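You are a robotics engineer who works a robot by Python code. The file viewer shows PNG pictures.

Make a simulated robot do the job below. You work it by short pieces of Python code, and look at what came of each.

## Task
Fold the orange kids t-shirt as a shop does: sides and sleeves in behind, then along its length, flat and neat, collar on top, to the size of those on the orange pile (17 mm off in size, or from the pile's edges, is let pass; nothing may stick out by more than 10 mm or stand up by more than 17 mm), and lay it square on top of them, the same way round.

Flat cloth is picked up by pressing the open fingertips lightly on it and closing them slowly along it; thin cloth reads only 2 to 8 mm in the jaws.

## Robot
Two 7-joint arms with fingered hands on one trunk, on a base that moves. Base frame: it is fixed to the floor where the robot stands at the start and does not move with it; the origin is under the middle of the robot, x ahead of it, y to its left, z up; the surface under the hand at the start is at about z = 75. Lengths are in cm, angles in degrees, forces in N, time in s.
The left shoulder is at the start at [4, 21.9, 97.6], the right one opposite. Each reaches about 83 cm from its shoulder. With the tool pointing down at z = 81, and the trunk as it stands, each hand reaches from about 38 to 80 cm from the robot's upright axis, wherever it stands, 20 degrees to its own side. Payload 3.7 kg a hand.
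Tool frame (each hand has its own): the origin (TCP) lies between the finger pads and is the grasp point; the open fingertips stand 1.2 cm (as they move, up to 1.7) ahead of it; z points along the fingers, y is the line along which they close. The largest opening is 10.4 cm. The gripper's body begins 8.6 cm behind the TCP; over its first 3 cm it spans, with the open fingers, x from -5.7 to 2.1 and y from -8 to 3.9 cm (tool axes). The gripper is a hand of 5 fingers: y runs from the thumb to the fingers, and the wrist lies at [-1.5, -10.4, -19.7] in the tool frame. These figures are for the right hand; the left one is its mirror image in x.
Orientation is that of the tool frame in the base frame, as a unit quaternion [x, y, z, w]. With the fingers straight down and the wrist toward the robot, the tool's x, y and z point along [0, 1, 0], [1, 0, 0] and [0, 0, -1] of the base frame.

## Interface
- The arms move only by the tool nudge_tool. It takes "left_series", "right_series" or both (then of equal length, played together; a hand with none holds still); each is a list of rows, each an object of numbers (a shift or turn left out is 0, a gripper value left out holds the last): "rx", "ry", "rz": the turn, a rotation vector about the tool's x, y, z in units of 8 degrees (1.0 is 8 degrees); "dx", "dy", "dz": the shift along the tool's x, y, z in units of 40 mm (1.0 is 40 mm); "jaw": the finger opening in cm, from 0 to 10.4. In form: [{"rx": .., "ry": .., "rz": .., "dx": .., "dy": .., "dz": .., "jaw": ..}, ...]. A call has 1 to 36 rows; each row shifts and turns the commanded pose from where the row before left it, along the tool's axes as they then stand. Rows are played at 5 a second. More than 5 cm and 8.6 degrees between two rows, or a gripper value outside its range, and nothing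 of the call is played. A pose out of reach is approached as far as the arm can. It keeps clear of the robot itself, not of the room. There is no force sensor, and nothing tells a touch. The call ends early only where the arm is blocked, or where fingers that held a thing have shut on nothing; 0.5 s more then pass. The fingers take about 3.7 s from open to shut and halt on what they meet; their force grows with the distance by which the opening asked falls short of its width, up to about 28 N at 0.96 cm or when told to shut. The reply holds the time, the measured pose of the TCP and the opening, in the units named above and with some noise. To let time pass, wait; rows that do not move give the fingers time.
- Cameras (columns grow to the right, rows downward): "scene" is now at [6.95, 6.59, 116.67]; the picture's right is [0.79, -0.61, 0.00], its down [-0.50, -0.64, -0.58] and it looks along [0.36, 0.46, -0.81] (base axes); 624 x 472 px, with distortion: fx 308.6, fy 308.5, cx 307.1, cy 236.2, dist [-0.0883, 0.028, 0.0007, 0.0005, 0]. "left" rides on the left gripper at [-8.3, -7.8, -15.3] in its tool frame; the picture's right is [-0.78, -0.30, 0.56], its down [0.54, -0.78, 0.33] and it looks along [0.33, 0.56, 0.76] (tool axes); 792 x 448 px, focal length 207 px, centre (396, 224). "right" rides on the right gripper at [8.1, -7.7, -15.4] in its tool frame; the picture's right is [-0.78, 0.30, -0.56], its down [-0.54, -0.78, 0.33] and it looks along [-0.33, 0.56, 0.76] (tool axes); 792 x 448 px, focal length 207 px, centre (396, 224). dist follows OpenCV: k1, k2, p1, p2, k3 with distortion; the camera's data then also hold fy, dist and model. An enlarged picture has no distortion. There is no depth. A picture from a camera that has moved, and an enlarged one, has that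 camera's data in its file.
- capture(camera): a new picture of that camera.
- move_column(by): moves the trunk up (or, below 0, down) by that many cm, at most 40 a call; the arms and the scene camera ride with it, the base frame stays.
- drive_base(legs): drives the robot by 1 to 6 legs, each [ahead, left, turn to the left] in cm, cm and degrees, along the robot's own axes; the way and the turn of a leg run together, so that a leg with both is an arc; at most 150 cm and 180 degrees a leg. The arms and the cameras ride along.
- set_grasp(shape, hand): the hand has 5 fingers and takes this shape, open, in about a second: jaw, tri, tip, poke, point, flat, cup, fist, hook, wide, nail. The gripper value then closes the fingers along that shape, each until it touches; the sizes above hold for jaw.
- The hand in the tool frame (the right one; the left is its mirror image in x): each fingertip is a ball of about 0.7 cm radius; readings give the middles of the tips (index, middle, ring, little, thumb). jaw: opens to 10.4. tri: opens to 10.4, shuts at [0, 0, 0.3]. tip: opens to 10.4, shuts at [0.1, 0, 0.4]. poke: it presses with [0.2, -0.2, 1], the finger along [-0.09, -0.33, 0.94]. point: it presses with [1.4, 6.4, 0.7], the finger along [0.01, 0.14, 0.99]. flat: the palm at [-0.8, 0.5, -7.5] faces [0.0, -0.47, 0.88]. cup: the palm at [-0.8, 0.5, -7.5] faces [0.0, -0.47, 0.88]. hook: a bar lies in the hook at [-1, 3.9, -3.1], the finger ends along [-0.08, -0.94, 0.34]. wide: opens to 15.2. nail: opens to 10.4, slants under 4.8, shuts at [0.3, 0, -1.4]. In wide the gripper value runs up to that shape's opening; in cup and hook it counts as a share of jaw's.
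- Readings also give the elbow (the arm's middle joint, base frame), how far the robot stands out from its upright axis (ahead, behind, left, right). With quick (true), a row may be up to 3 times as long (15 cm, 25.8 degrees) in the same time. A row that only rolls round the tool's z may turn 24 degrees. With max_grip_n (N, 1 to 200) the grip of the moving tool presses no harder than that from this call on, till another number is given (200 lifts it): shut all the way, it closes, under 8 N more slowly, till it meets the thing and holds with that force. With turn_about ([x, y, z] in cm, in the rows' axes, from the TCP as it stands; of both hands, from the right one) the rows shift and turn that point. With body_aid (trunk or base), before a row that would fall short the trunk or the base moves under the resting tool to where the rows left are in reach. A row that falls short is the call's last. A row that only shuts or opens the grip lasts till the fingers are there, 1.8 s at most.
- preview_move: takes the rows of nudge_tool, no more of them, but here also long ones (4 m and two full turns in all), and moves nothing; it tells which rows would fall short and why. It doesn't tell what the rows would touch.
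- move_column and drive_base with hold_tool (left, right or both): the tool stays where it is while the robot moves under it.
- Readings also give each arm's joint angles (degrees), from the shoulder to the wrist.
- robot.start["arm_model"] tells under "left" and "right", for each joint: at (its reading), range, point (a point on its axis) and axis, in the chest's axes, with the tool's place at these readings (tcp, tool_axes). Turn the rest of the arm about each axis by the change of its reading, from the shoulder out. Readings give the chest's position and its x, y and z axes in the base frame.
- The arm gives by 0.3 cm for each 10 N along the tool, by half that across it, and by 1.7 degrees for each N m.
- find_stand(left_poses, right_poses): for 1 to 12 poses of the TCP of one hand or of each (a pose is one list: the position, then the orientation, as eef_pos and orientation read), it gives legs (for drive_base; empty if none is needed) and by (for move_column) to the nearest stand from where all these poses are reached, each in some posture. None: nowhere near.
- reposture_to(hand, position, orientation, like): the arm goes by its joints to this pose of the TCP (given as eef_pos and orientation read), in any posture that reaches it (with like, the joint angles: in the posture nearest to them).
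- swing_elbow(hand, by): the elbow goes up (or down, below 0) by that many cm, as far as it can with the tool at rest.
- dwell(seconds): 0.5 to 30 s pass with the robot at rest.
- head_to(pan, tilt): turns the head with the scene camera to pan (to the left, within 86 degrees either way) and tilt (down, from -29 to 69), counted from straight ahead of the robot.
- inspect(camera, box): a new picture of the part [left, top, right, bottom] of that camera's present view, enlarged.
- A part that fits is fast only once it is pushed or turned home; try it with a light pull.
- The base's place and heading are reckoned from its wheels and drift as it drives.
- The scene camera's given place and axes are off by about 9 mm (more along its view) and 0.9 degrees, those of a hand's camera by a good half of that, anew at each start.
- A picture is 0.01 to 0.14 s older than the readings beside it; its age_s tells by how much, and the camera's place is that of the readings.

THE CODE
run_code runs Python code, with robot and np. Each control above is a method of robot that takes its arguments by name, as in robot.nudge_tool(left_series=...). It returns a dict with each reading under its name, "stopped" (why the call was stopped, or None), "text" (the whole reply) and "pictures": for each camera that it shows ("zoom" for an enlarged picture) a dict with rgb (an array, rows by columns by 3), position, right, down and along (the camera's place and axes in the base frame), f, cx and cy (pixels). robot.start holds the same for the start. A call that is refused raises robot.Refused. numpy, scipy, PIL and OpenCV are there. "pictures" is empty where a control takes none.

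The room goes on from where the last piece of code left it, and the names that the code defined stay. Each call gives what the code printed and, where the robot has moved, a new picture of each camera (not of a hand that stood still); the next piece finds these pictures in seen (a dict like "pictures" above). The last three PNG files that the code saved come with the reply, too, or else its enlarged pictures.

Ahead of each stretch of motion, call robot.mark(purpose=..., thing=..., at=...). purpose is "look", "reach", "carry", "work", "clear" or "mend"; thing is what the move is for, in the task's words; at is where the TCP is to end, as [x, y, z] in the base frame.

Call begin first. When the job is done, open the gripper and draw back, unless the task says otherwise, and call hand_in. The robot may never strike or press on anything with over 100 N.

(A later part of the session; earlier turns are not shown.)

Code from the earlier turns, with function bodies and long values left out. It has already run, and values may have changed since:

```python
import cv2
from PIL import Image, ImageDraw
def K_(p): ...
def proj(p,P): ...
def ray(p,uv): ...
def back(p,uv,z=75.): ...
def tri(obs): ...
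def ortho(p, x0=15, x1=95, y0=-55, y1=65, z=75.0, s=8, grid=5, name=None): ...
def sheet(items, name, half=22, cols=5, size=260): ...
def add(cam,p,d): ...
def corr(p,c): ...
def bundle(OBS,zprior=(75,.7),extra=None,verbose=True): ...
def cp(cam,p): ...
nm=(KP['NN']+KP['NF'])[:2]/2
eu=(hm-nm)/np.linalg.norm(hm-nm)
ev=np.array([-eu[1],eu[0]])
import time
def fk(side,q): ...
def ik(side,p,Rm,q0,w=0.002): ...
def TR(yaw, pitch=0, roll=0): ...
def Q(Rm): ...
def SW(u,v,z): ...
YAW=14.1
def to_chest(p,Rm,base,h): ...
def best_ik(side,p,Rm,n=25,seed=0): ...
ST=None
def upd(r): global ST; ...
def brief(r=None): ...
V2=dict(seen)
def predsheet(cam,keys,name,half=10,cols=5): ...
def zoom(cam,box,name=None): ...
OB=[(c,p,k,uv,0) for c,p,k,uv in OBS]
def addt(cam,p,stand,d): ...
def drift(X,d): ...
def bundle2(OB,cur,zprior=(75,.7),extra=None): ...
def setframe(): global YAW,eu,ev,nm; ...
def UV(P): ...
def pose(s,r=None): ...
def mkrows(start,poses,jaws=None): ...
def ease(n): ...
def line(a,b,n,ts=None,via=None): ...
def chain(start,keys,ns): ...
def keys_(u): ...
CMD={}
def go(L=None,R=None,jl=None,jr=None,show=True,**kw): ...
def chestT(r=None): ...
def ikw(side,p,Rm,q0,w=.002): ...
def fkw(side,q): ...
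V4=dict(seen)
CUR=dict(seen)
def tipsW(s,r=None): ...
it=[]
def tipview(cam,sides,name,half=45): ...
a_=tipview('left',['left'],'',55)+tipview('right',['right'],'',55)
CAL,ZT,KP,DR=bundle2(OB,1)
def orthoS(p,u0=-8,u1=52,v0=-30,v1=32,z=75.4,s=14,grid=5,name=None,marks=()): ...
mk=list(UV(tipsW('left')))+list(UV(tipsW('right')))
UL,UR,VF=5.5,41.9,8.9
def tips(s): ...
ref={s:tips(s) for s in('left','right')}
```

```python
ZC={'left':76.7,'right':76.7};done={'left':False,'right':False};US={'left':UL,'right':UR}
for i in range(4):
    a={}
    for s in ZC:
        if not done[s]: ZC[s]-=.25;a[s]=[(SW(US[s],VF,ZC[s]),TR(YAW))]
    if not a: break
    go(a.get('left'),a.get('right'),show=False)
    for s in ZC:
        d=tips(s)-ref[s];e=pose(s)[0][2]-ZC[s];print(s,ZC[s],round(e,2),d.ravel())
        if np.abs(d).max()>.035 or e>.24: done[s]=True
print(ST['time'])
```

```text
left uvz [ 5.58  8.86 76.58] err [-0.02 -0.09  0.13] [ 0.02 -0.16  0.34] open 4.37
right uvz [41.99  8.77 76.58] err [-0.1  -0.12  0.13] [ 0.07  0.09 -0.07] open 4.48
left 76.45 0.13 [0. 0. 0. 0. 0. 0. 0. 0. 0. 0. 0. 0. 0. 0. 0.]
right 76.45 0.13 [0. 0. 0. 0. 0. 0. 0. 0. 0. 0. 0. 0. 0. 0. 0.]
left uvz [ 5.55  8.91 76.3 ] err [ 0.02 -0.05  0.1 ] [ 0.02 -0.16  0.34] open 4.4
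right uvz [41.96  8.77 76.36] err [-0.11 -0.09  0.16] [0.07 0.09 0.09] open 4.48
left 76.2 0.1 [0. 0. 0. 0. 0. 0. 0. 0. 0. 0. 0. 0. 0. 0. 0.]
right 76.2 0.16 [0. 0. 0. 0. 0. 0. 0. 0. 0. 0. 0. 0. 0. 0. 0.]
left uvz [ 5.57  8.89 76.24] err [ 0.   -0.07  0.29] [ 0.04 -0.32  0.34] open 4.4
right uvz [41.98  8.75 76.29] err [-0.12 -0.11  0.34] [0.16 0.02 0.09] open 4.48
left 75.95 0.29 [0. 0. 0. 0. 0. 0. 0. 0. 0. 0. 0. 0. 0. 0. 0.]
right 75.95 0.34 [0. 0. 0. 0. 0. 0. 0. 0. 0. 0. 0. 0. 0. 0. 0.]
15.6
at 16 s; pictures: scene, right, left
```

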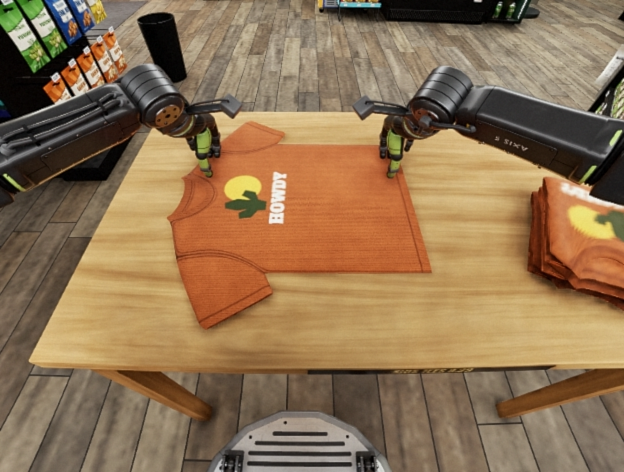

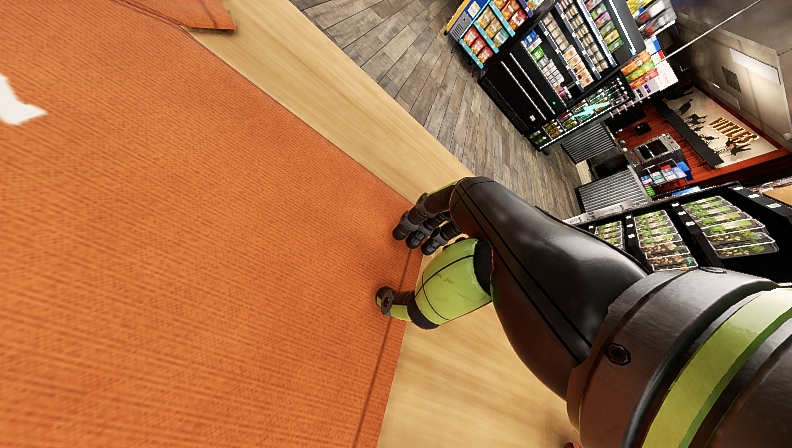

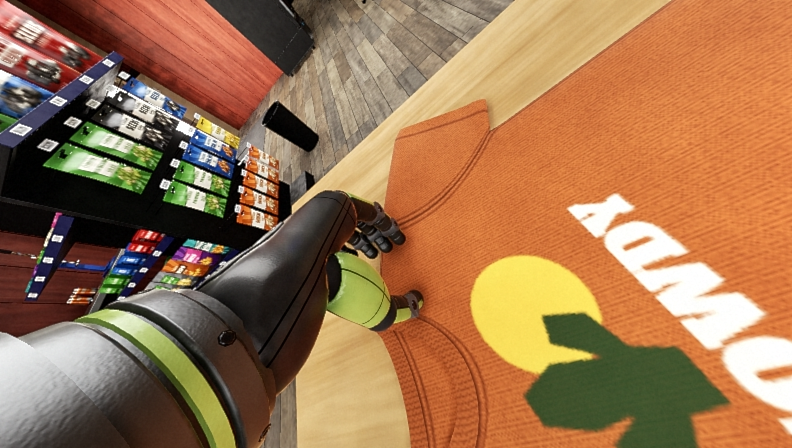

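```python
j=[4.0,3.6,3.2,2.8,2.4,2.0,1.65,1.3,0,0]
robot.mark(purpose='reach',thing='orange t-shirt, pinch the far fold line',at=list(SW(UL,VF,76.2)))
go([CMD['left']]*len(j),[CMD['right']]*len(j),j,j)
def handzoom(s,name=None,half=75,off=(0,0,1)):
    p,Rm=pose(s);c=proj(cp(s,robot.capture(camera=s)['pictures'][s]),p+Rm@np.array(off))
    return zoom(s,[c[0]-half*1.5,c[1]-half*.85,c[0]+half*1.5,c[1]+half*.85],name)
handzoom('left','k1.png');handzoom('right','k2.png');zoom('scene',[150,90,450,300],'k3.png');
```

```text
t 18.3 stopped None base [-4.32, 20.22, 13.0] chest [-4.23, 19.88, 97.57]
left [52.97, 51.95, 76.2] y [0.97 0.23 0.01] z [ 0.01  0.   -1.  ] open 0.81 q [84.5, 36.6, -84.3, 82.5, 57.0, -66.5, 51.3] elbow [16.4, 65.01, 95.29]
   tips [[-0.64, 1.25, 0.4], [1.08, 0.91, 0.24], [2.69, 0.82, -0.01], [4.31, 0.92, -1.23], [-0.07, -0.18, 0.02]]
right [61.09, 16.45, 76.21] y [0.97 0.22 0.  ] z [ 0.  0. -1.] open 0.78 q [90.4, 36.9, -93.5, 82.9, -118.7, 62.3, -125.6] elbow [34.3, -11.49, 97.7]
   tips [[0.63, 1.25, 0.4], [-1.01, 1.04, 0.29], [-2.68, 0.86, 0.06], [-4.27, 0.88, -1.12], [0.11, -0.13, -0.11]]
left uvz [ 5.58  8.86 76.2 ] err [-0.02 -0.09  0.25] [ 0.04 -0.32  0.34] open 0.81
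right uvz [42.    8.8  76.21] err [-0.07 -0.12  0.26] [ 0.25 -0.05 -0.07] open 0.78
at 19 s; pictures: scene, right, left, k1.png, k2.png, k3.png
```

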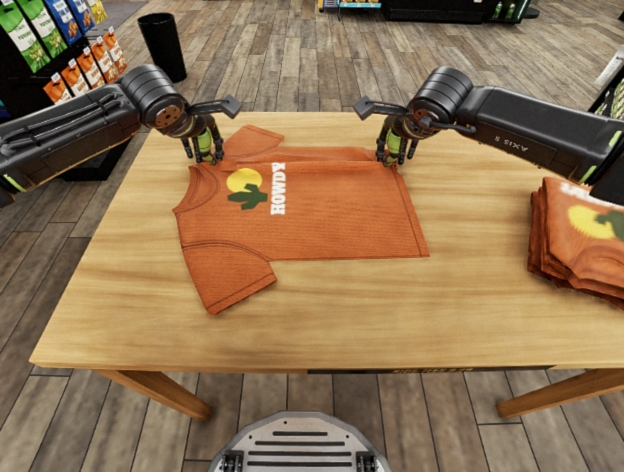

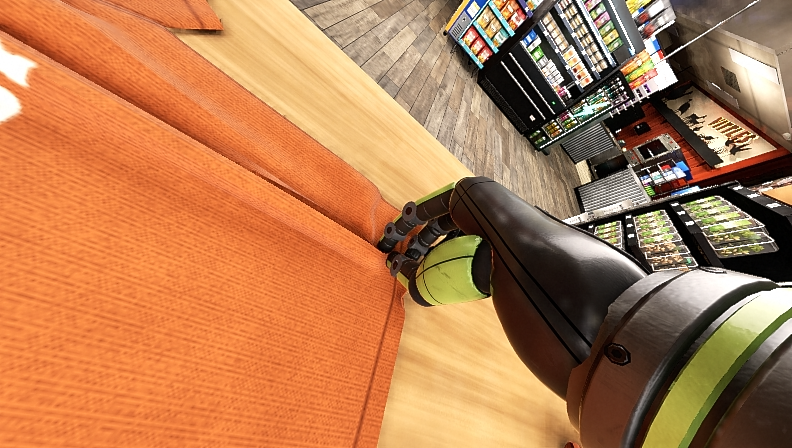

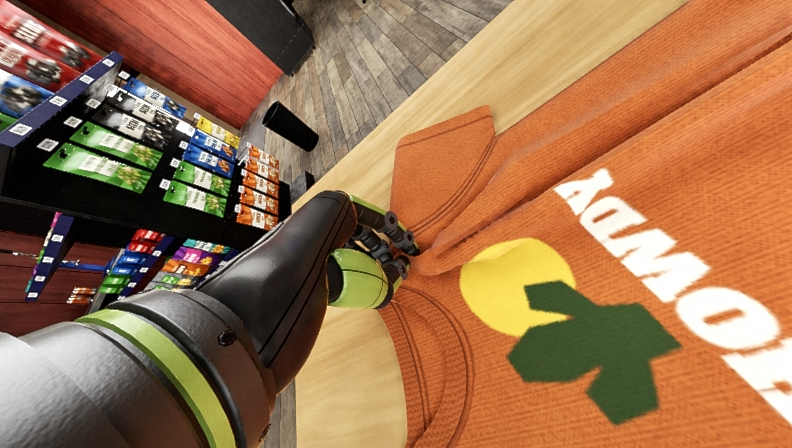

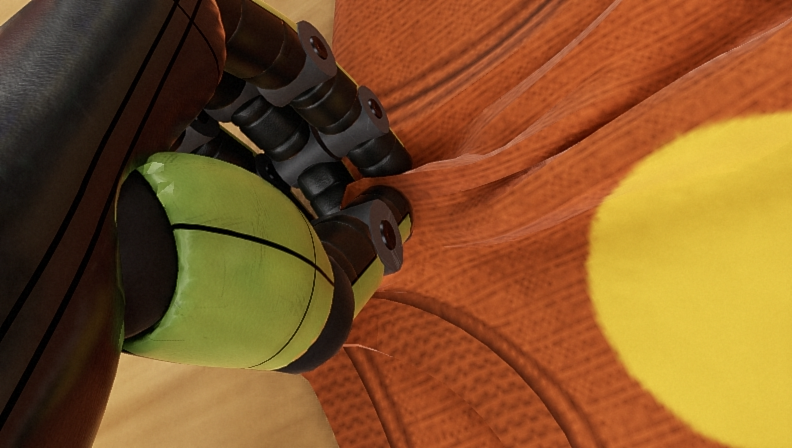

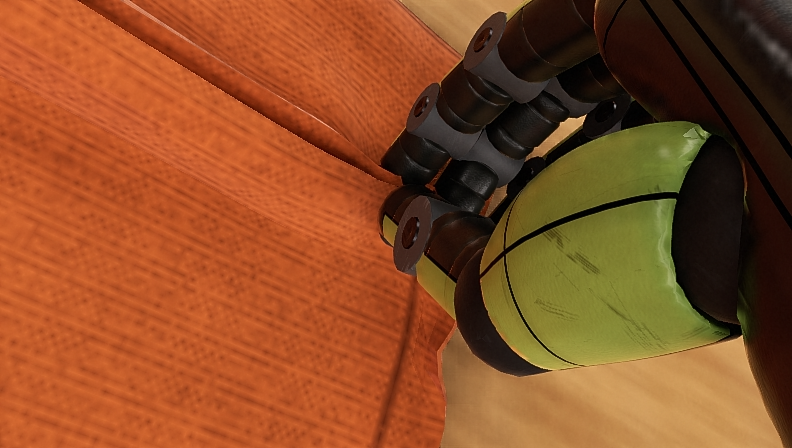

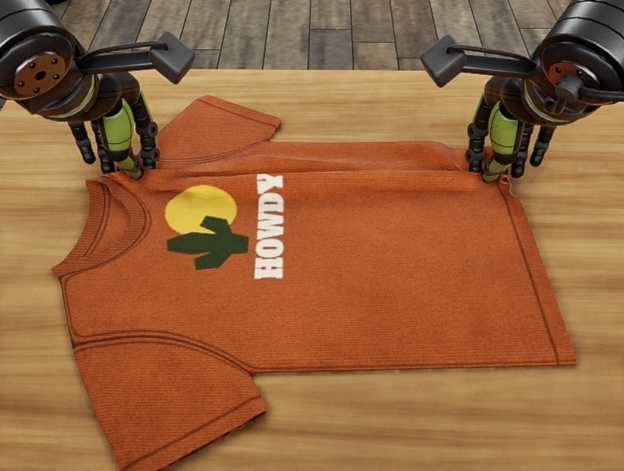

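```python
def spl(pts,n,ts=None):
    from scipy.interpolate import PchipInterpolator
    pts=np.array(pts,float);d=np.r_[0,np.cumsum(np.linalg.norm(np.diff(pts[:,:2],axis=0),axis=1))];d/=d[-1]
    return PchipInterpolator(d,pts)(ease(n) if ts is None else ts)
Z0=76.25
path=spl([(VF,-.3,0),(VF-.3,2.5,.1),(4.5,7.5,.15),(-1.5,13.5,.15),(-6.5,18.5,.15)],16)
robot.mark(purpose='work',thing='orange t-shirt, fold far side and sleeve in behind',at=list(SW(UL,-6.5,Z0+18.5)))
go([(SW(UL-e,v,Z0+h),TR(YAW)) for v,h,e in path],[(SW(UR+e,v,Z0+h),TR(YAW)) for v,h,e in path])
zoom('scene',[110,30,510,330],'k3.png');
```

```text
t 22.4 stopped None base [-4.31, 20.22, 13.1] chest [-4.26, 19.9, 97.63]
left [37.93, 48.71, 94.82] y [0.97 0.23 0.  ] z [ 0.  0. -1.] open 0.16 q [103.6, 48.8, -73.1, 112.5, 75.3, -94.6, 61.0] elbow [10.39, 68.99, 103.51]
   tips [[-1.06, 0.89, 0.4], [1.19, 1.1, 0.49], [2.68, 0.37, 0.04], [4.34, 0.46, -1.29], [-0.07, 0.64, -0.31]]
right [46.11, 12.81, 94.84] y [ 0.97  0.23 -0.  ] z [-0. -0. -1.] open 0.08 q [111.9, 49.8, -83.4, 112.6, -100.8, 89.3, -117.7] elbow [29.49, -18.3, 106.1]
   tips [[0.91, 1.32, 0.53], [-1.25, 0.74, 0.35], [-2.66, 0.18, -0.06], [-4.18, 0.41, -1.27], [0.33, 0.35, -0.1]]
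left uvz [ 5.36 -6.52 94.82] err [-0.02 -0.01  0.07] [ 0.02 -0.16  0.34] open 0.16
right uvz [42.18 -6.61 94.84] err [-0.08 -0.15  0.09] [-0.02  0.16  0.09] open 0.08
at 22 s; pictures: scene, right, left, k3.png
```

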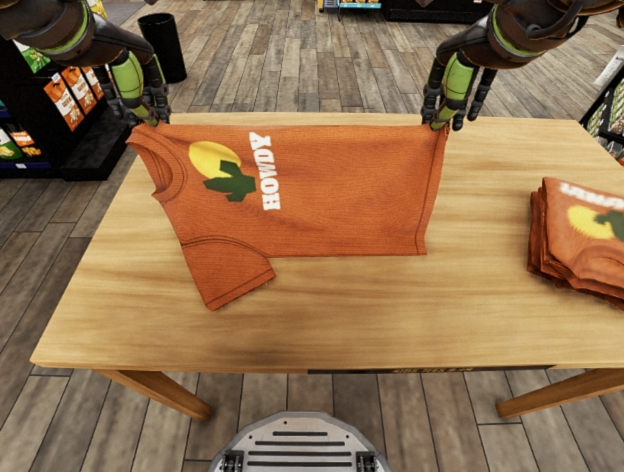

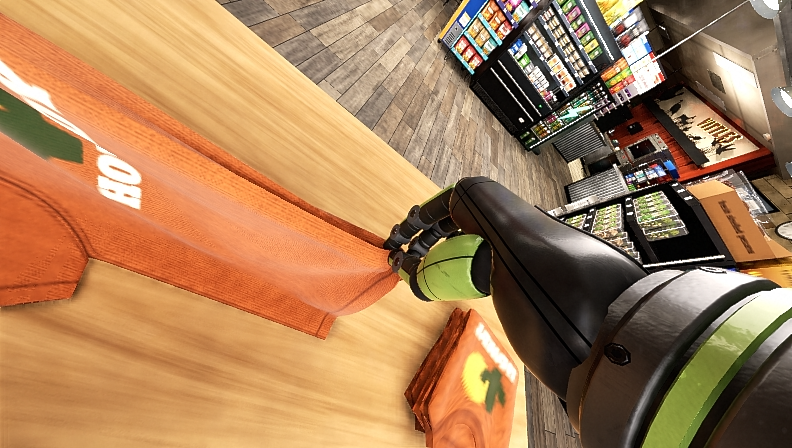

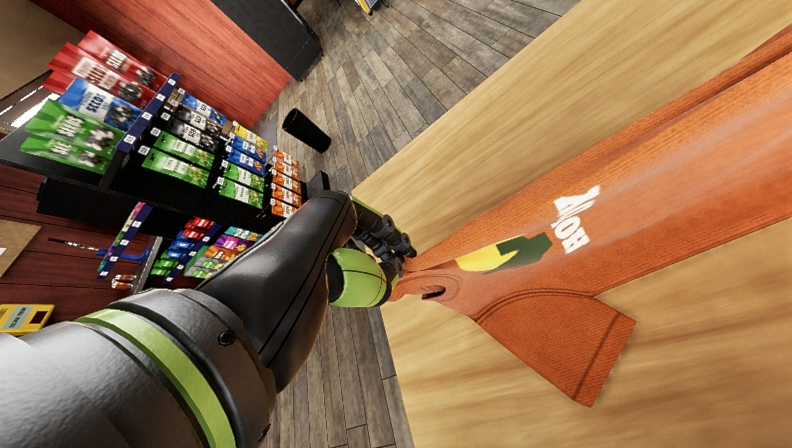

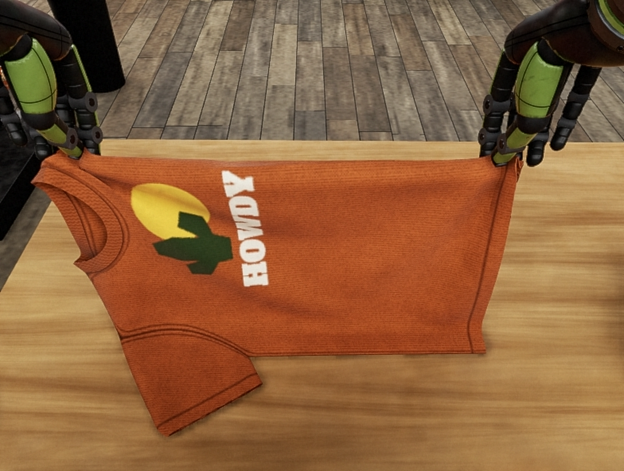

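```python
zoom('right',[130,110,440,350],'k1.png');zoom('left',[380,60,780,340],'k2.png');zoom('scene',[380,95,490,185],'k3.png');
```

```text
at 23 s; pictures: k1.png, k2.png, k3.png
```

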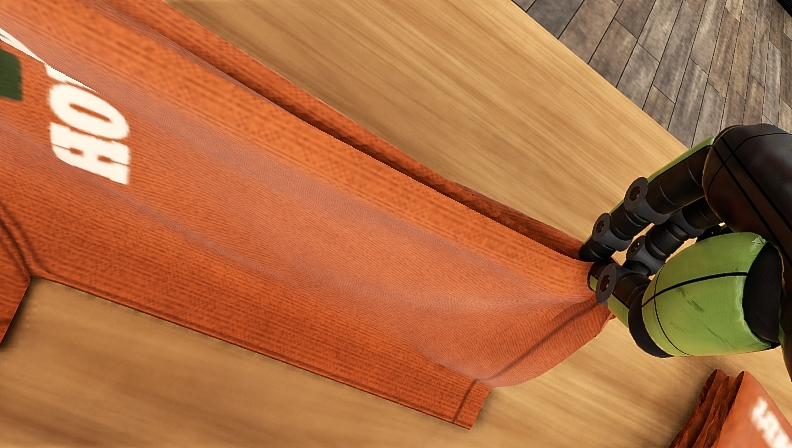

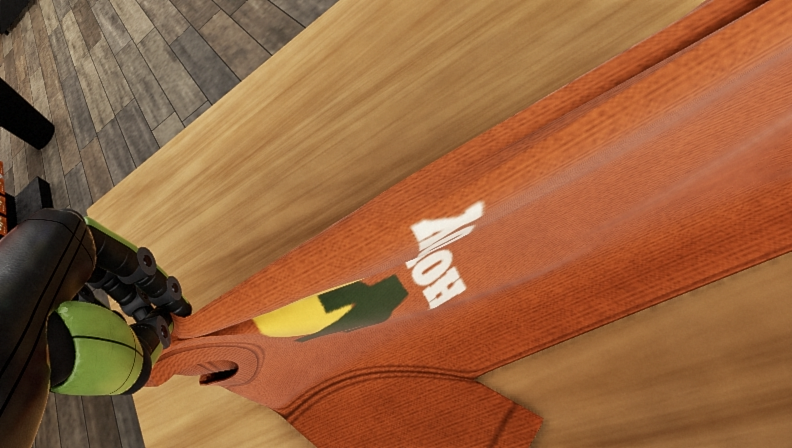

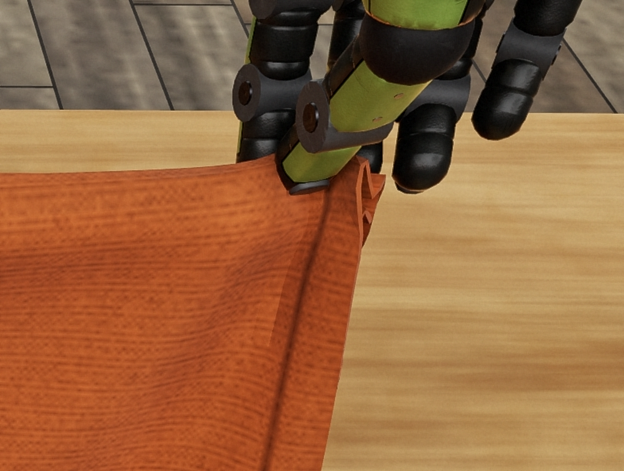

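```python
V5=dict(seen)
def rayvz(cam,p,uv,zs=(95,93,91,89,87,85)):
    q=cp(cam,p);return np.array([UV(back(q,[uv],z)[0]) for z in zs])
zr=zoom('right',[130,110,440,350]);zl=zoom('left',[380,60,780,340]);zs_=zoom('scene',[110,30,510,330])
print('right crest1',rayvz('right',zr,(300,110)))
print('right outer',rayvz('right',zr,(320,95)))
print('left crest1',rayvz('left',zl,(640,75)))
print('left outer',rayvz('left',zl,(630,45)))
print('scene top',rayvz('scene',zs_,(340,160)))
zoom('scene',[425,115,465,165],'k1.png');zoom('scene',[395,190,465,270],'k2.png');zoom('right',[340,220,430,320],'k3.png');
```

```text
right crest1 [[28.75 -7.03 95.  ]
 [28.   -6.04 93.  ]
 [27.25 -5.05 91.  ]
 [26.5  -4.06 89.  ]
 [25.75 -3.06 87.  ]
 [24.99 -2.07 85.  ]]
right outer [[28.8  -6.15 95.  ]
 [28.05 -5.03 93.  ]
 [27.31 -3.91 91.  ]
 [26.57 -2.8  89.  ]
 [25.82 -1.68 87.  ]
 [25.08 -0.57 85.  ]]
left crest1 [[26.11 -7.21 95.  ]
 [27.66 -6.4  93.  ]
 [29.22 -5.59 91.  ]
 [30.77 -4.79 89.  ]
 [32.33 -3.98 87.  ]
 [33.88 -3.17 85.  ]]
left outer [[26.82 -6.05 95.  ]
 [28.47 -5.09 93.  ]
 [30.11 -4.14 91.  ]
 [31.75 -3.19 89.  ]
 [33.4  -2.23 87.  ]
 [35.04 -1.28 85.  ]]
scene top [[28.   -7.21 95.  ]
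 [28.26 -4.   93.  ]
 [28.52 -0.79 91.  ]
 [28.78  2.42 89.  ]
 [29.04  5.63 87.  ]
 [29.3   8.84 85.  ]]
at 23 s; pictures: k1.png, k2.png, k3.png
```

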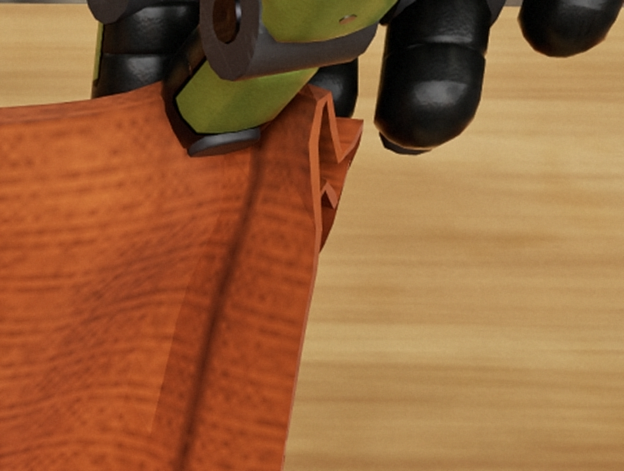

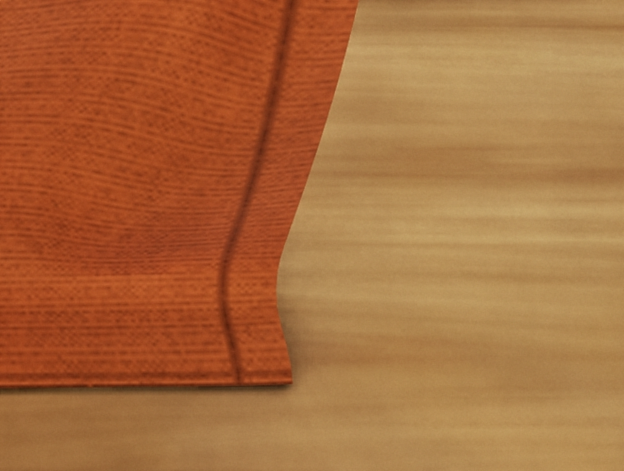

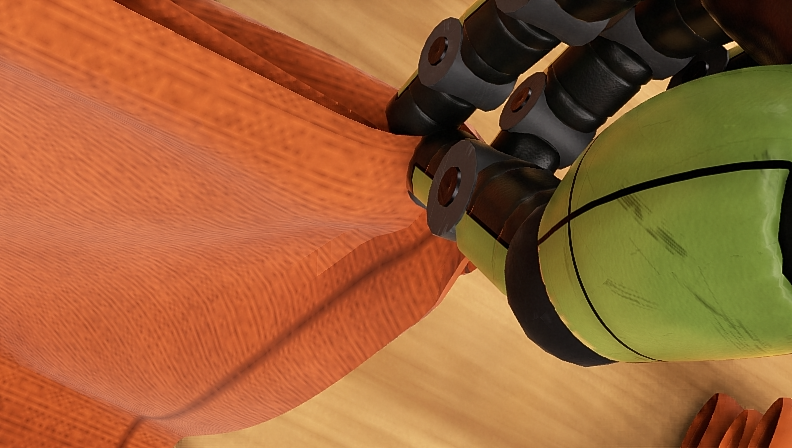

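```python
pts=[(-6.5,18.5,0),(-5.6,16.2,0),(-4.2,14.6,0),(-1,12.7,0),(3,9.3,-1),(5,7.5,-2),(9,5.2,-4),(12,3,-6),(14.2,.7,-8)]
def PP(path,u): return [(SW(u,v,Z0+h),TR(YAW,p)) for v,h,p in path]
full=spl(pts,28,ts=np.arange(1,29)/28)
pv=robot.preview_move(left_series=mkrows(CMD['left'],PP(full,UL-.15)),right_series=mkrows(CMD['right'],PP(full,UR+.15)));print(pv['text'][:300])
if pv['text'].startswith('every'):
    robot.mark(purpose='work',thing='orange t-shirt, fold far side and sleeve in behind',at=list(SW(UL,14.2,Z0+.7)))
    p1=spl(pts[:5],14)
    go(PP(p1,UL-.15),PP(p1,UR+.15),show=False)
    zoom('scene',[110,60,510,330],'k3.png');
```

```text
every row is in reach
left fingertips at the last pose, as now bent (base frame): [[59.2, 52.6, 76.5], [58.9, 54.6, 76.4], [57.8, 56.0, 77.0], [57.8, 57.7, 78.2], [58.8, 53.5, 77.3]]
right fingertips at the last pose, as now bent (base frame): [[67.3, 18.6, 76.4], [67.2, 16.5, 76.6], [67.1, 14.9, 77
left uvz [ 5.41  3.   85.65] err [ 0.02 -0.06  0.1 ] [0.03 0.06 0.09] open 0.16
right uvz [42.15  2.93 85.7 ] err [-0.05 -0.12  0.15] [ 0.15 -0.33  0.09] open 0.08
at 26 s; pictures: scene, right, left, k3.png
```

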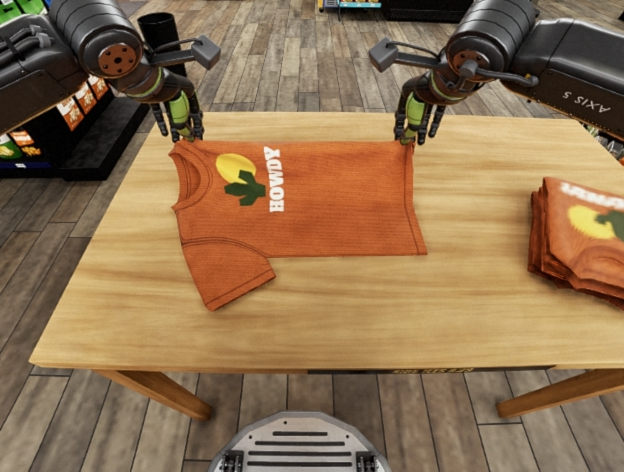

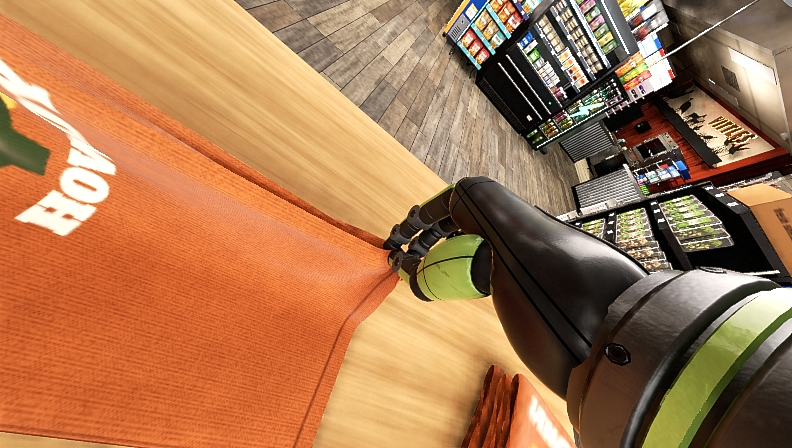

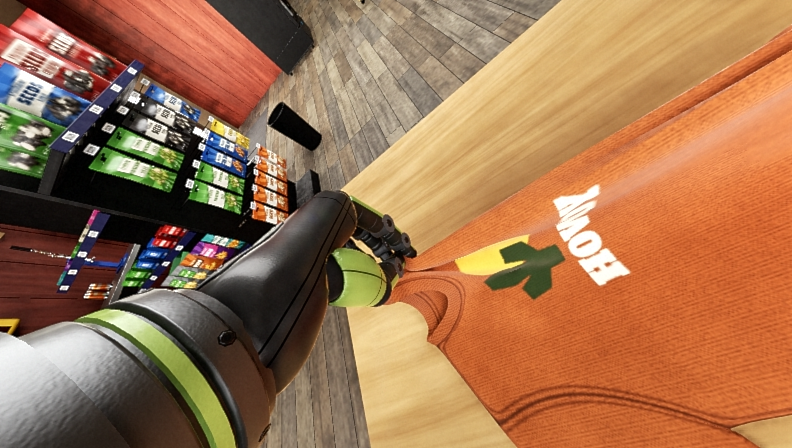

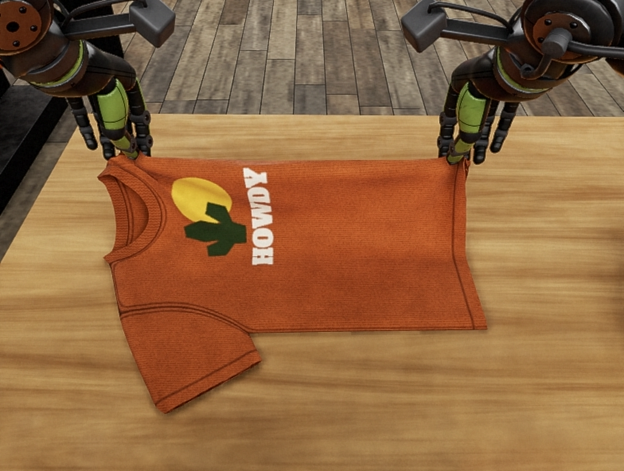

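```python
p2=spl([(3,9.3,-1),(5.2,7.1,-2),(6.9,5.7,-3),(10,4.3,-5),(12.5,2.6,-7),(14.4,.7,-8)],14)
go(PP(p2,UL-.15),PP(p2,UR+.15),show=False)
zoom('scene',[140,90,460,300],'k3.png');zoom('scene',[365,115,425,175],'k2.png');
```

```text
left uvz [ 5.41 14.43 77.13] err [ 0.05 -0.05  0.18] [-0.08 -0.58  0.05] open 0.16
right uvz [42.13 14.32 77.1 ] err [-0.06 -0.1   0.15] [-0.12 -0.26  0.05] open 0.08
at 30 s; pictures: scene, right, left, k3.png, k2.png
```

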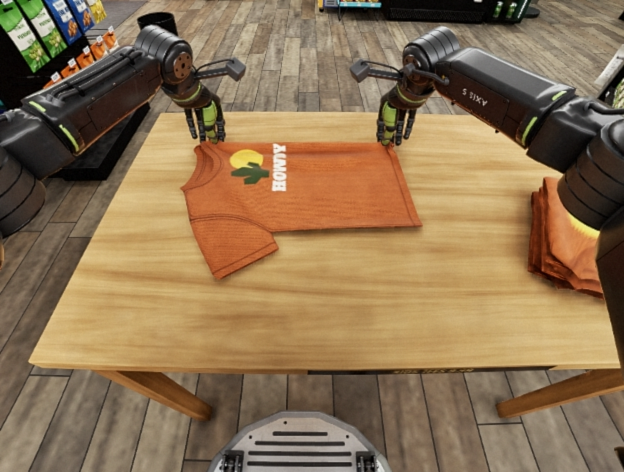

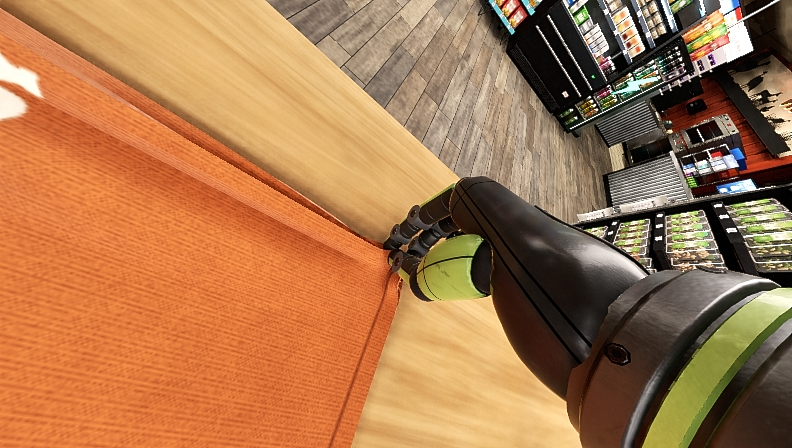

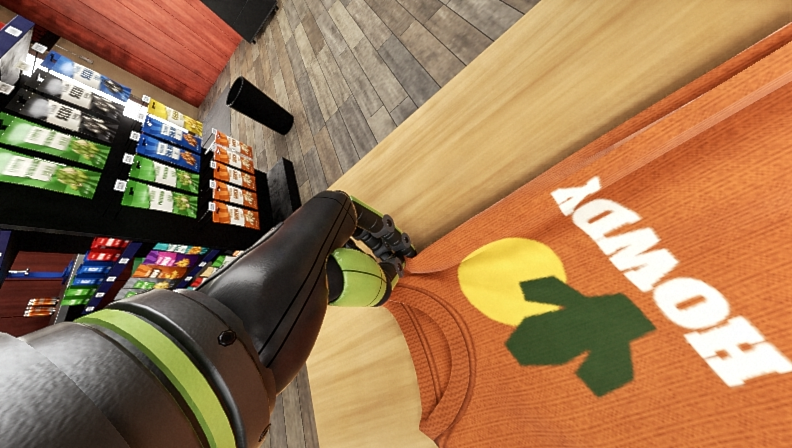

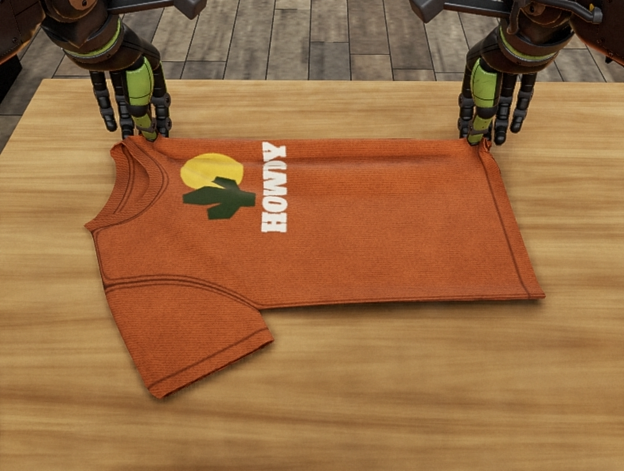

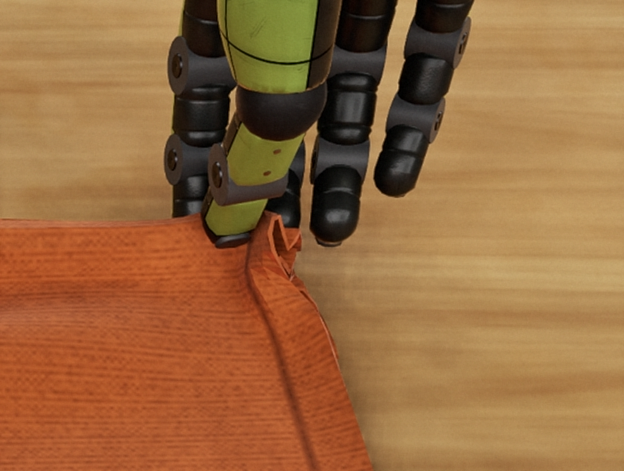

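```python
robot.mark(purpose='clear',thing='orange t-shirt, far fold',at=list(SW(UL,15.5,81)))
rel=[(14.4,.7,-8),(14.6,.75,-8),(14.9,.85,-8),(15.2,1,-8),(15.4,1.3,-8),(15.5,2,-7),(15.5,3.2,-6),(15.2,4.6,-5)]
j=[1.3,1.9,2.5,3.1,3.7,4.4,4.4,4.4]
go(PP(rel,UL-.15),PP(rel,UR+.15),j,j,show=False)
zoom('scene',[140,90,460,300],'k3.png');
```

```text
left uvz [ 5.37 15.22 80.96] err [ 0.03 -0.02  0.11] [-0.09  0.05  0.02] open 4.19
right uvz [42.17 15.11 80.98] err [-0.06 -0.14  0.13] [0.13 0.32 0.01] open 4.21
at 33 s; pictures: scene, right, left, k3.png
```

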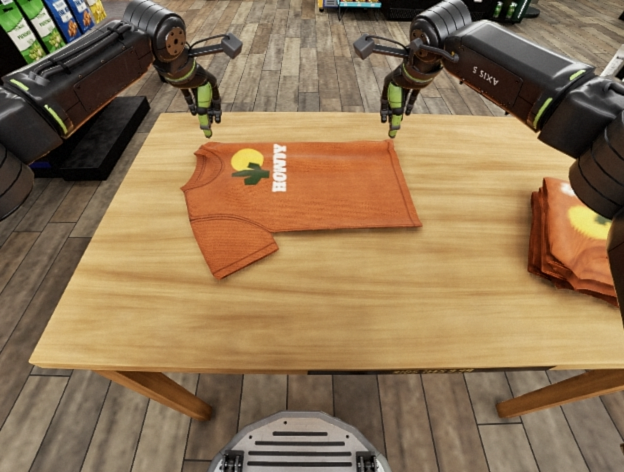

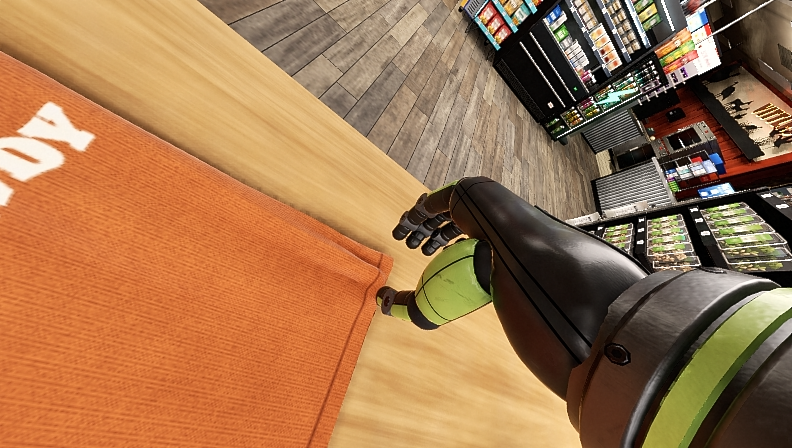

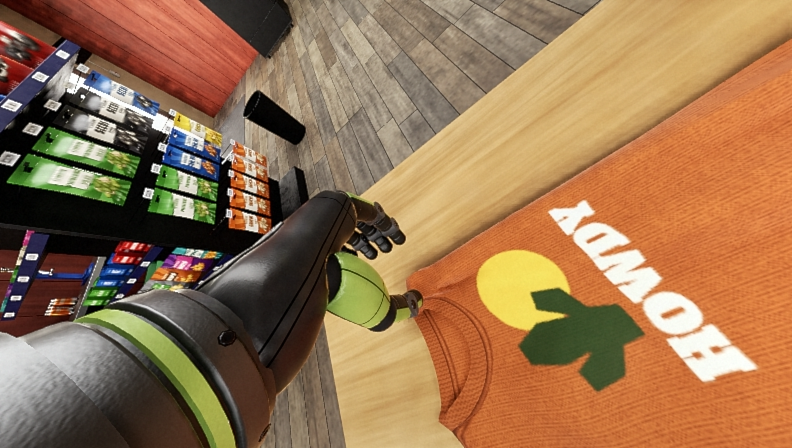

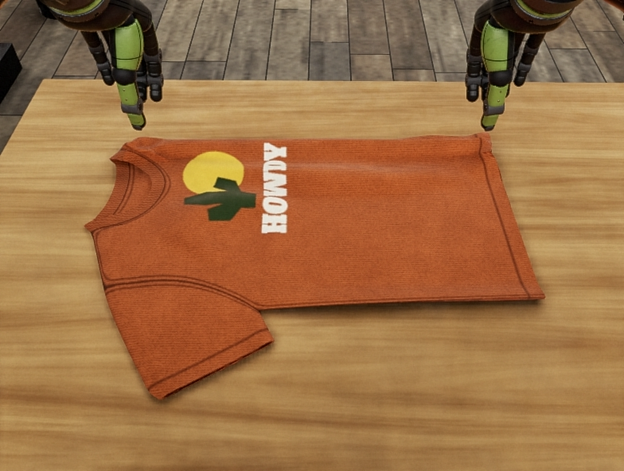

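```python
V6=dict(seen);CUR=dict(seen)
zs6=zoom('scene',[160,110,440,300])
A=orthoS(cp('scene',zs6),-4,50,-22,22,z=75.6,s=16,grid=2)
Image.fromarray(A).save('k1.png')
Image.fromarray(np.hstack([orthoS(cp('left',V6['left']),-4,30,-4,22,z=75.6,s=18,grid=2),orthoS(cp('right',V6['right']),16,50,-4,22,z=75.6,s=18,grid=2)])).save('k2.png')
a=zoom('scene',[365,120,425,180])['rgb'];b=zoom('right',[300,215,410,325])['rgb']
Image.fromarray(np.hstack([a[:448],b])).save('k3.png')
```

```text
at 33 s; pictures: k1.png, k2.png, k3.png
```

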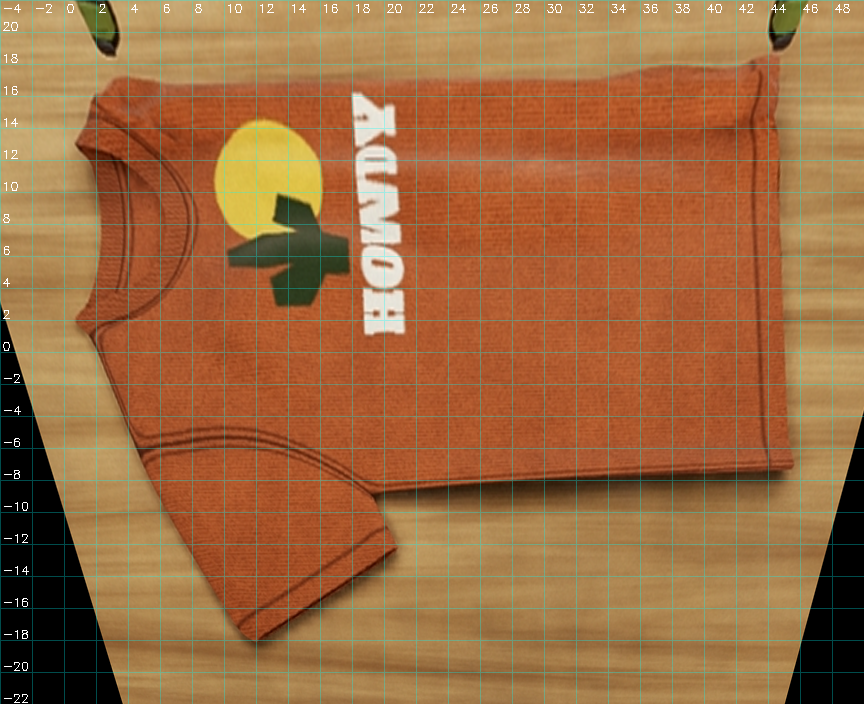

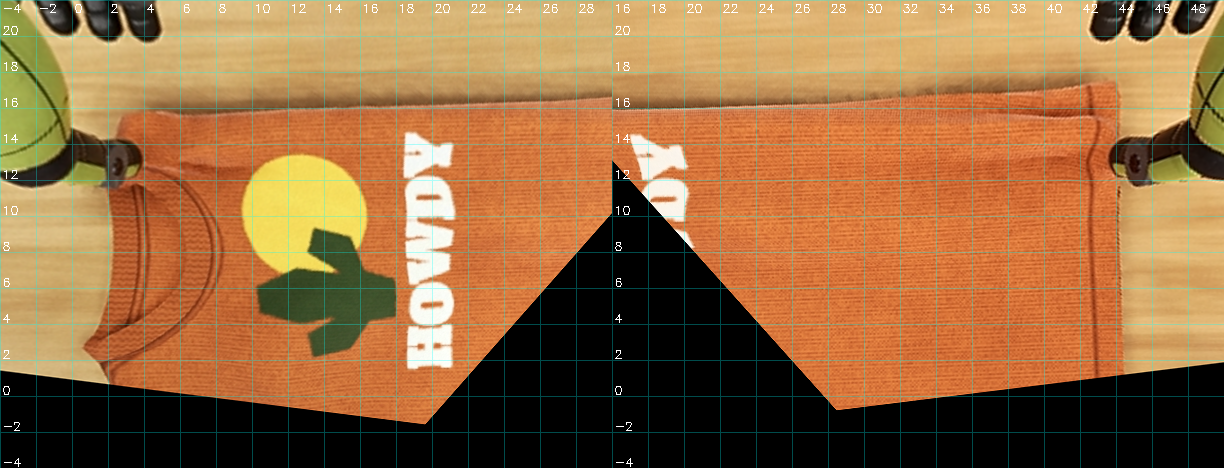

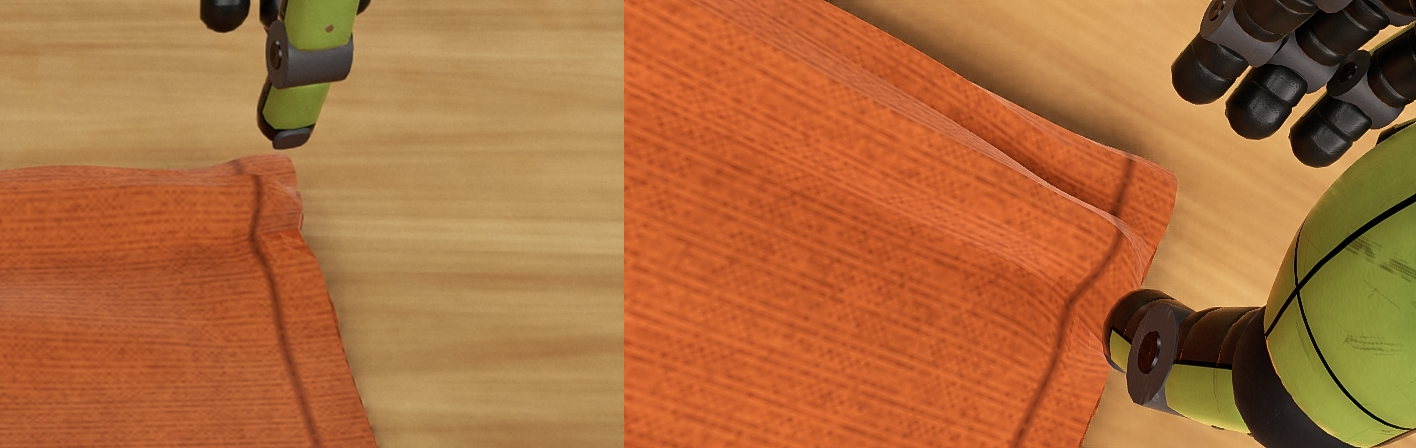

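```python
class Strip:
    def __init__(s,S,X,Lg=1.1,th=.35,mut=.4,muc=.7):
        s.S=np.array(S);s.x=np.array(X,float);s.v=np.zeros_like(s.x);s.ds=abs(S[1]-S[0]);s.B=981*Lg**3;s.th=th;s.mut=mut;s.muc=muc;s.floor=lambda x:0*x
    def run(s,T,hand=None,idx=None,dt=2.5e-4):
        x,v,ds,n=s.x,s.v,s.ds,len(s.x);EA=981*900.;kc=2.5e5;ar=np.arange(n)
        for it in range(int(T/dt)):
            e=x[1:]-x[:-1];l=np.hypot(e[:,0],e[:,1]);t=e/l[:,None]
            dv=v[1:]-v[:-1]
            f=(EA*(l/ds-1)+60*(dv*t).sum(1))[:,None]*t/ds
            a=np.zeros_like(x);a[:-1]+=f;a[1:]-=f
            th=np.arctan2(t[:-1,0]*t[1:,1]-t[:-1,1]*t[1:,0],(t[:-1]*t[1:]).sum(1))
            M=np.r_[0,s.B*th/ds,0];nr=np.stack([-t[:,1],t[:,0]],1)
            g=((M[1:]-M[:-1])/l)[:,None]*nr/ds
            a[1:]+=g;a[:-1]-=g
            a[:,1]-=981;a-=6*v
            pen=s.th/2+s.floor(x[:,0])-x[:,1];N=np.maximum(0,kc*pen-200*v[:,1])*(pen>0)
            a[:,1]+=N
            if it%20==0:
                m=(x[1:]+x[:-1])/2;D=np.hypot(x[:,None,0]-m[None,:,0],x[:,None,1]-m[None,:,1]);D[np.abs(ar[:,None]-ar[None,:-1]-.5)<2.6]=9
                D2=D.copy();D2[ar[:,None]<=ar[None,:-1]]=9;D3=D.copy();D3[ar[:,None]>ar[None,:-1]]=9
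                I=np.r_[ar,ar];J=np.r_[D2.argmin(1),D3.argmin(1)];k=np.r_[D2.min(1),D3.min(1)]<.9;I=I[k];J=J[k]
            if len(I):
                w=np.clip(((x[I]-x[J])*t[J]).sum(1)/l[J],0,1)[:,None];d=x[I]-x[J]-w*e[J];dl=np.hypot(d[:,0],d[:,1])+1e-9;nn=d/dl[:,None]
                rv=v[I]-v[J]-w*dv[J];vn=(rv*nn).sum(1);Nc=np.maximum(0,kc*.5*(s.th-dl)-80*vn)*(dl<s.th)
                vt=rv-vn[:,None]*nn;sp=np.hypot(vt[:,0],vt[:,1])+1e-9
                F=Nc[:,None]*nn-np.minimum(s.muc*Nc,sp*.15/dt)[:,None]*vt/sp[:,None]
                np.add.at(a,I,F);np.add.at(a,J,-F*(1-w));np.add.at(a,J+1,-F*w)
            v+=a*dt
            v[:,0]-=np.clip(v[:,0],-s.mut*N*dt,s.mut*N*dt)
            if hand is not None:
                v[idx]=(hand(it*dt)-x[idx])/dt
            x+=v*dt
        return s
    def copy(s):
        import copy;return copy.deepcopy(s)
def draw(strips,name,x0=-22,x1=24,h=24,sc=14,marks=()):
    im=Image.new('RGB',(int((x1-x0)*sc),int(h*sc)),'white');d=ImageDraw.Draw(im)
    for g in range(x0,x1,2): d.line([((g-x0)*sc,0),((g-x0)*sc,h*sc)],fill=(225,225,225));d.text(((g-x0)*sc,0),str(g),fill='black')
    cols=['red','blue','green','orange','purple','black','cyan','brown']
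    for i,X in enumerate(strips): d.line([((a-x0)*sc,(h-1-b)*sc) for a,b in X],fill=cols[i%8],width=2)
    if name: im.save(name)
    return np.array(im)
def folded(Lnear,Lfar,sc=8.9,vc=16.,Lg=1.1,**kw):
    S=np.arange(-Lnear,Lfar+.01,.4);r=.6;X=[]
    for q in S:
        d=q-sc
        if d<-np.pi*r/2: X.append((vc-r+d+np.pi*r/2,.2+2*r))
        elif d>np.pi*r/2: X.append((vc-r-d+np.pi*r/2,.2))
        else: X.append((vc-r+r*np.cos(d/r),.2+r-r*np.sin(d/r)))
    return Strip(S,X,Lg=Lg,**kw).run(.6)
t0=time.time()
for Lg in(1.0,1.3):
    st=folded(16.6,16.6,Lg=Lg);i=st.x[:,0].argmax();print(Lg,'loft',st.x[:,1].max()+.175,'crest s',st.S[i],'half width',st.x[i,0]+.175-np.interp(0,st.S,st.x[:,0]))
print(time.time()-t0);draw([st.x],'k1.png');
```

```text
1.0 loft 1.2921129174015984 crest s 8.999999999999908 half width 8.797465671479417
1.3 loft 1.5177234778785762 crest s 8.999999999999908 half width 8.70805824472793
0.47968554496765137
at 33 s; pictures: k1.png
```

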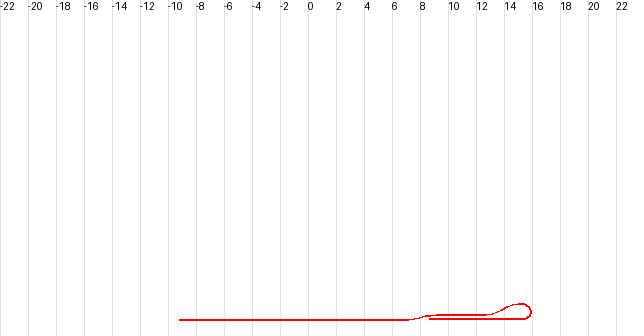

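```python
from scipy.interpolate import PchipInterpolator
def pathfun(pts,T):
    pts=np.array(pts,float);d=np.r_[0,np.cumsum(np.linalg.norm(np.diff(pts,axis=0),axis=1))];d/=d[-1]
    tt=np.linspace(0,1,400);tab=PchipInterpolator(d,pts)(.35*tt+.65*tt*tt*(3-2*tt))
    return lambda t:np.array([np.interp(t/T,tt,tab[:,0]),np.interp(t/T,tt,tab[:,1])])
def trial(L,up,down,sp=-9.5,Lg=1.3,**kw):
    st=folded(L,L,Lg=Lg,**kw);i=np.abs(st.S-sp).argmin();snaps=[]
    st.run(2.4,pathfun([st.x[i]]+up,2.2),i);snaps.append(st.x.copy())
    f=pathfun([st.x[i]]+down,3.2)
    for k in range(4): st.run(.8,lambda t:f(t+.8*k),i);snaps.append(st.x.copy())
    st.run(.6);snaps.append(st.x.copy())
    m=(st.S>0)&(st.S<14);a=st.x[m][:,0].argmax();m2=(st.S<0)&(st.S>-14);b=st.x[m2][:,0].argmin();c=np.interp(0,st.S,st.x[:,0])
    print('L',L,'far s %.1f near s %.1f | far %.1f near %.1f centre %.1f tips %.1f %.1f loft %.1f'%(st.S[m][a],st.S[m2][b],st.x[m][a,0]+.18-c,st.x[m2][b,0]-.18-c,c,st.x[0,0]-c,st.x[-1,0]-c,st.x[:,1].max()))
    return snaps
ims=[]
for H,vt in((18.3,15),(19.3,15)):
    up=[(-1,3),(3.5,8.5),(10,14.5),(vt,H)]
    down=[(14.2,16.6),(12,15),(7,11),(3.5,8),(1.5,6.6),(-1.5,4.9),(-3.8,2.8),(-5,1.2)]
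    row=[]
    for L in(16.6,26):
        row.append(draw(trial(L,up,down),None,x0=-20,x1=22,h=22,sc=14))
    ims.append(np.hstack(row))
Image.fromarray(np.vstack(ims)).save('k1.png')
```

```text
L 16.6 far s 10.6 near s -10.2 | far 10.2 near -9.7 centre 4.3 tips -3.3 4.3 loft 1.4
L 26 far s 10.4 near s -9.6 | far 10.3 near -9.4 centre 4.3 tips 6.9 -5.1 loft 1.4
L 16.6 far s 10.6 near s -10.2 | far 10.2 near -9.7 centre 4.3 tips -3.3 4.3 loft 1.4
L 26 far s 10.4 near s -9.6 | far 10.3 near -9.4 centre 4.3 tips 6.9 -5.1 loft 1.4
at 33 s; pictures: k1.png
```

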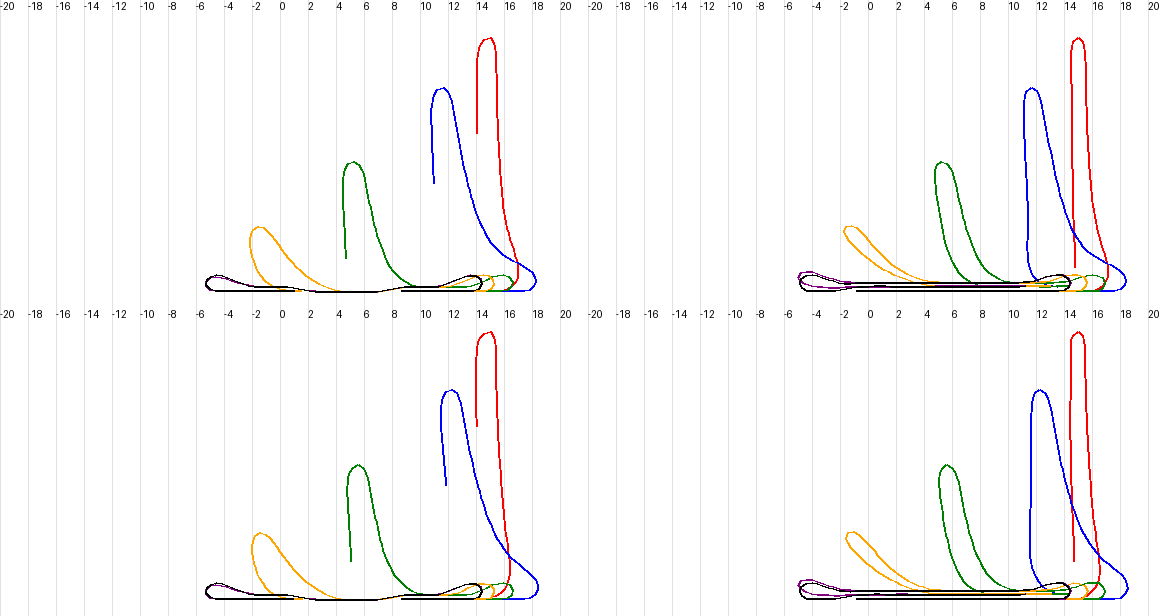

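```python
ims=[]
up=[(-1,3),(3.5,8.5),(9.5,14.5),(14,18.3)]
for down in([(13.6,17),(11.5,15.4),(7.3,11),(4.7,8),(2.8,6.6),(0,4.9),(-2.3,2.8),(-3.3,1.2)],):
  for mut,muc in((.4,.5),(.3,1.),(.6,.8)):
    row=[];print(mut,muc)
    for L in(16.6,26):
        row.append(draw(trial(L,up,down,mut=mut,muc=muc),None,x0=-12,x1=22,h=21,sc=14))
    ims.append(np.hstack(row))
Image.fromarray(np.vstack(ims)).save('k1.png')
```

```text
0.4 0.5
L 16.6 far s 9.8 near s -10.2 | far 9.4 near -9.8 centre 6.0 tips -3.5 2.6 loft 1.4
L 26 far s 9.6 near s -9.6 | far 9.4 near -9.5 centre 6.2 tips 6.5 -6.9 loft 1.4
0.3 1.0
L 16.6 far s 9.4 near s -10.2 | far 9.1 near -9.9 centre 6.0 tips -3.7 2.0 loft 1.3
L 26 far s 9.6 near s -10.0 | far 9.3 near -9.6 centre 6.2 tips 6.4 -7.0 loft 1.4
0.6 0.8
L 16.6 far s 9.8 near s -10.2 | far 9.4 near -9.7 centre 6.0 tips -3.3 2.6 loft 1.4
L 26 far s 9.6 near s -10.0 | far 9.4 near -9.6 centre 6.2 tips 6.4 -6.9 loft 1.4
at 33 s; pictures: k1.png
```

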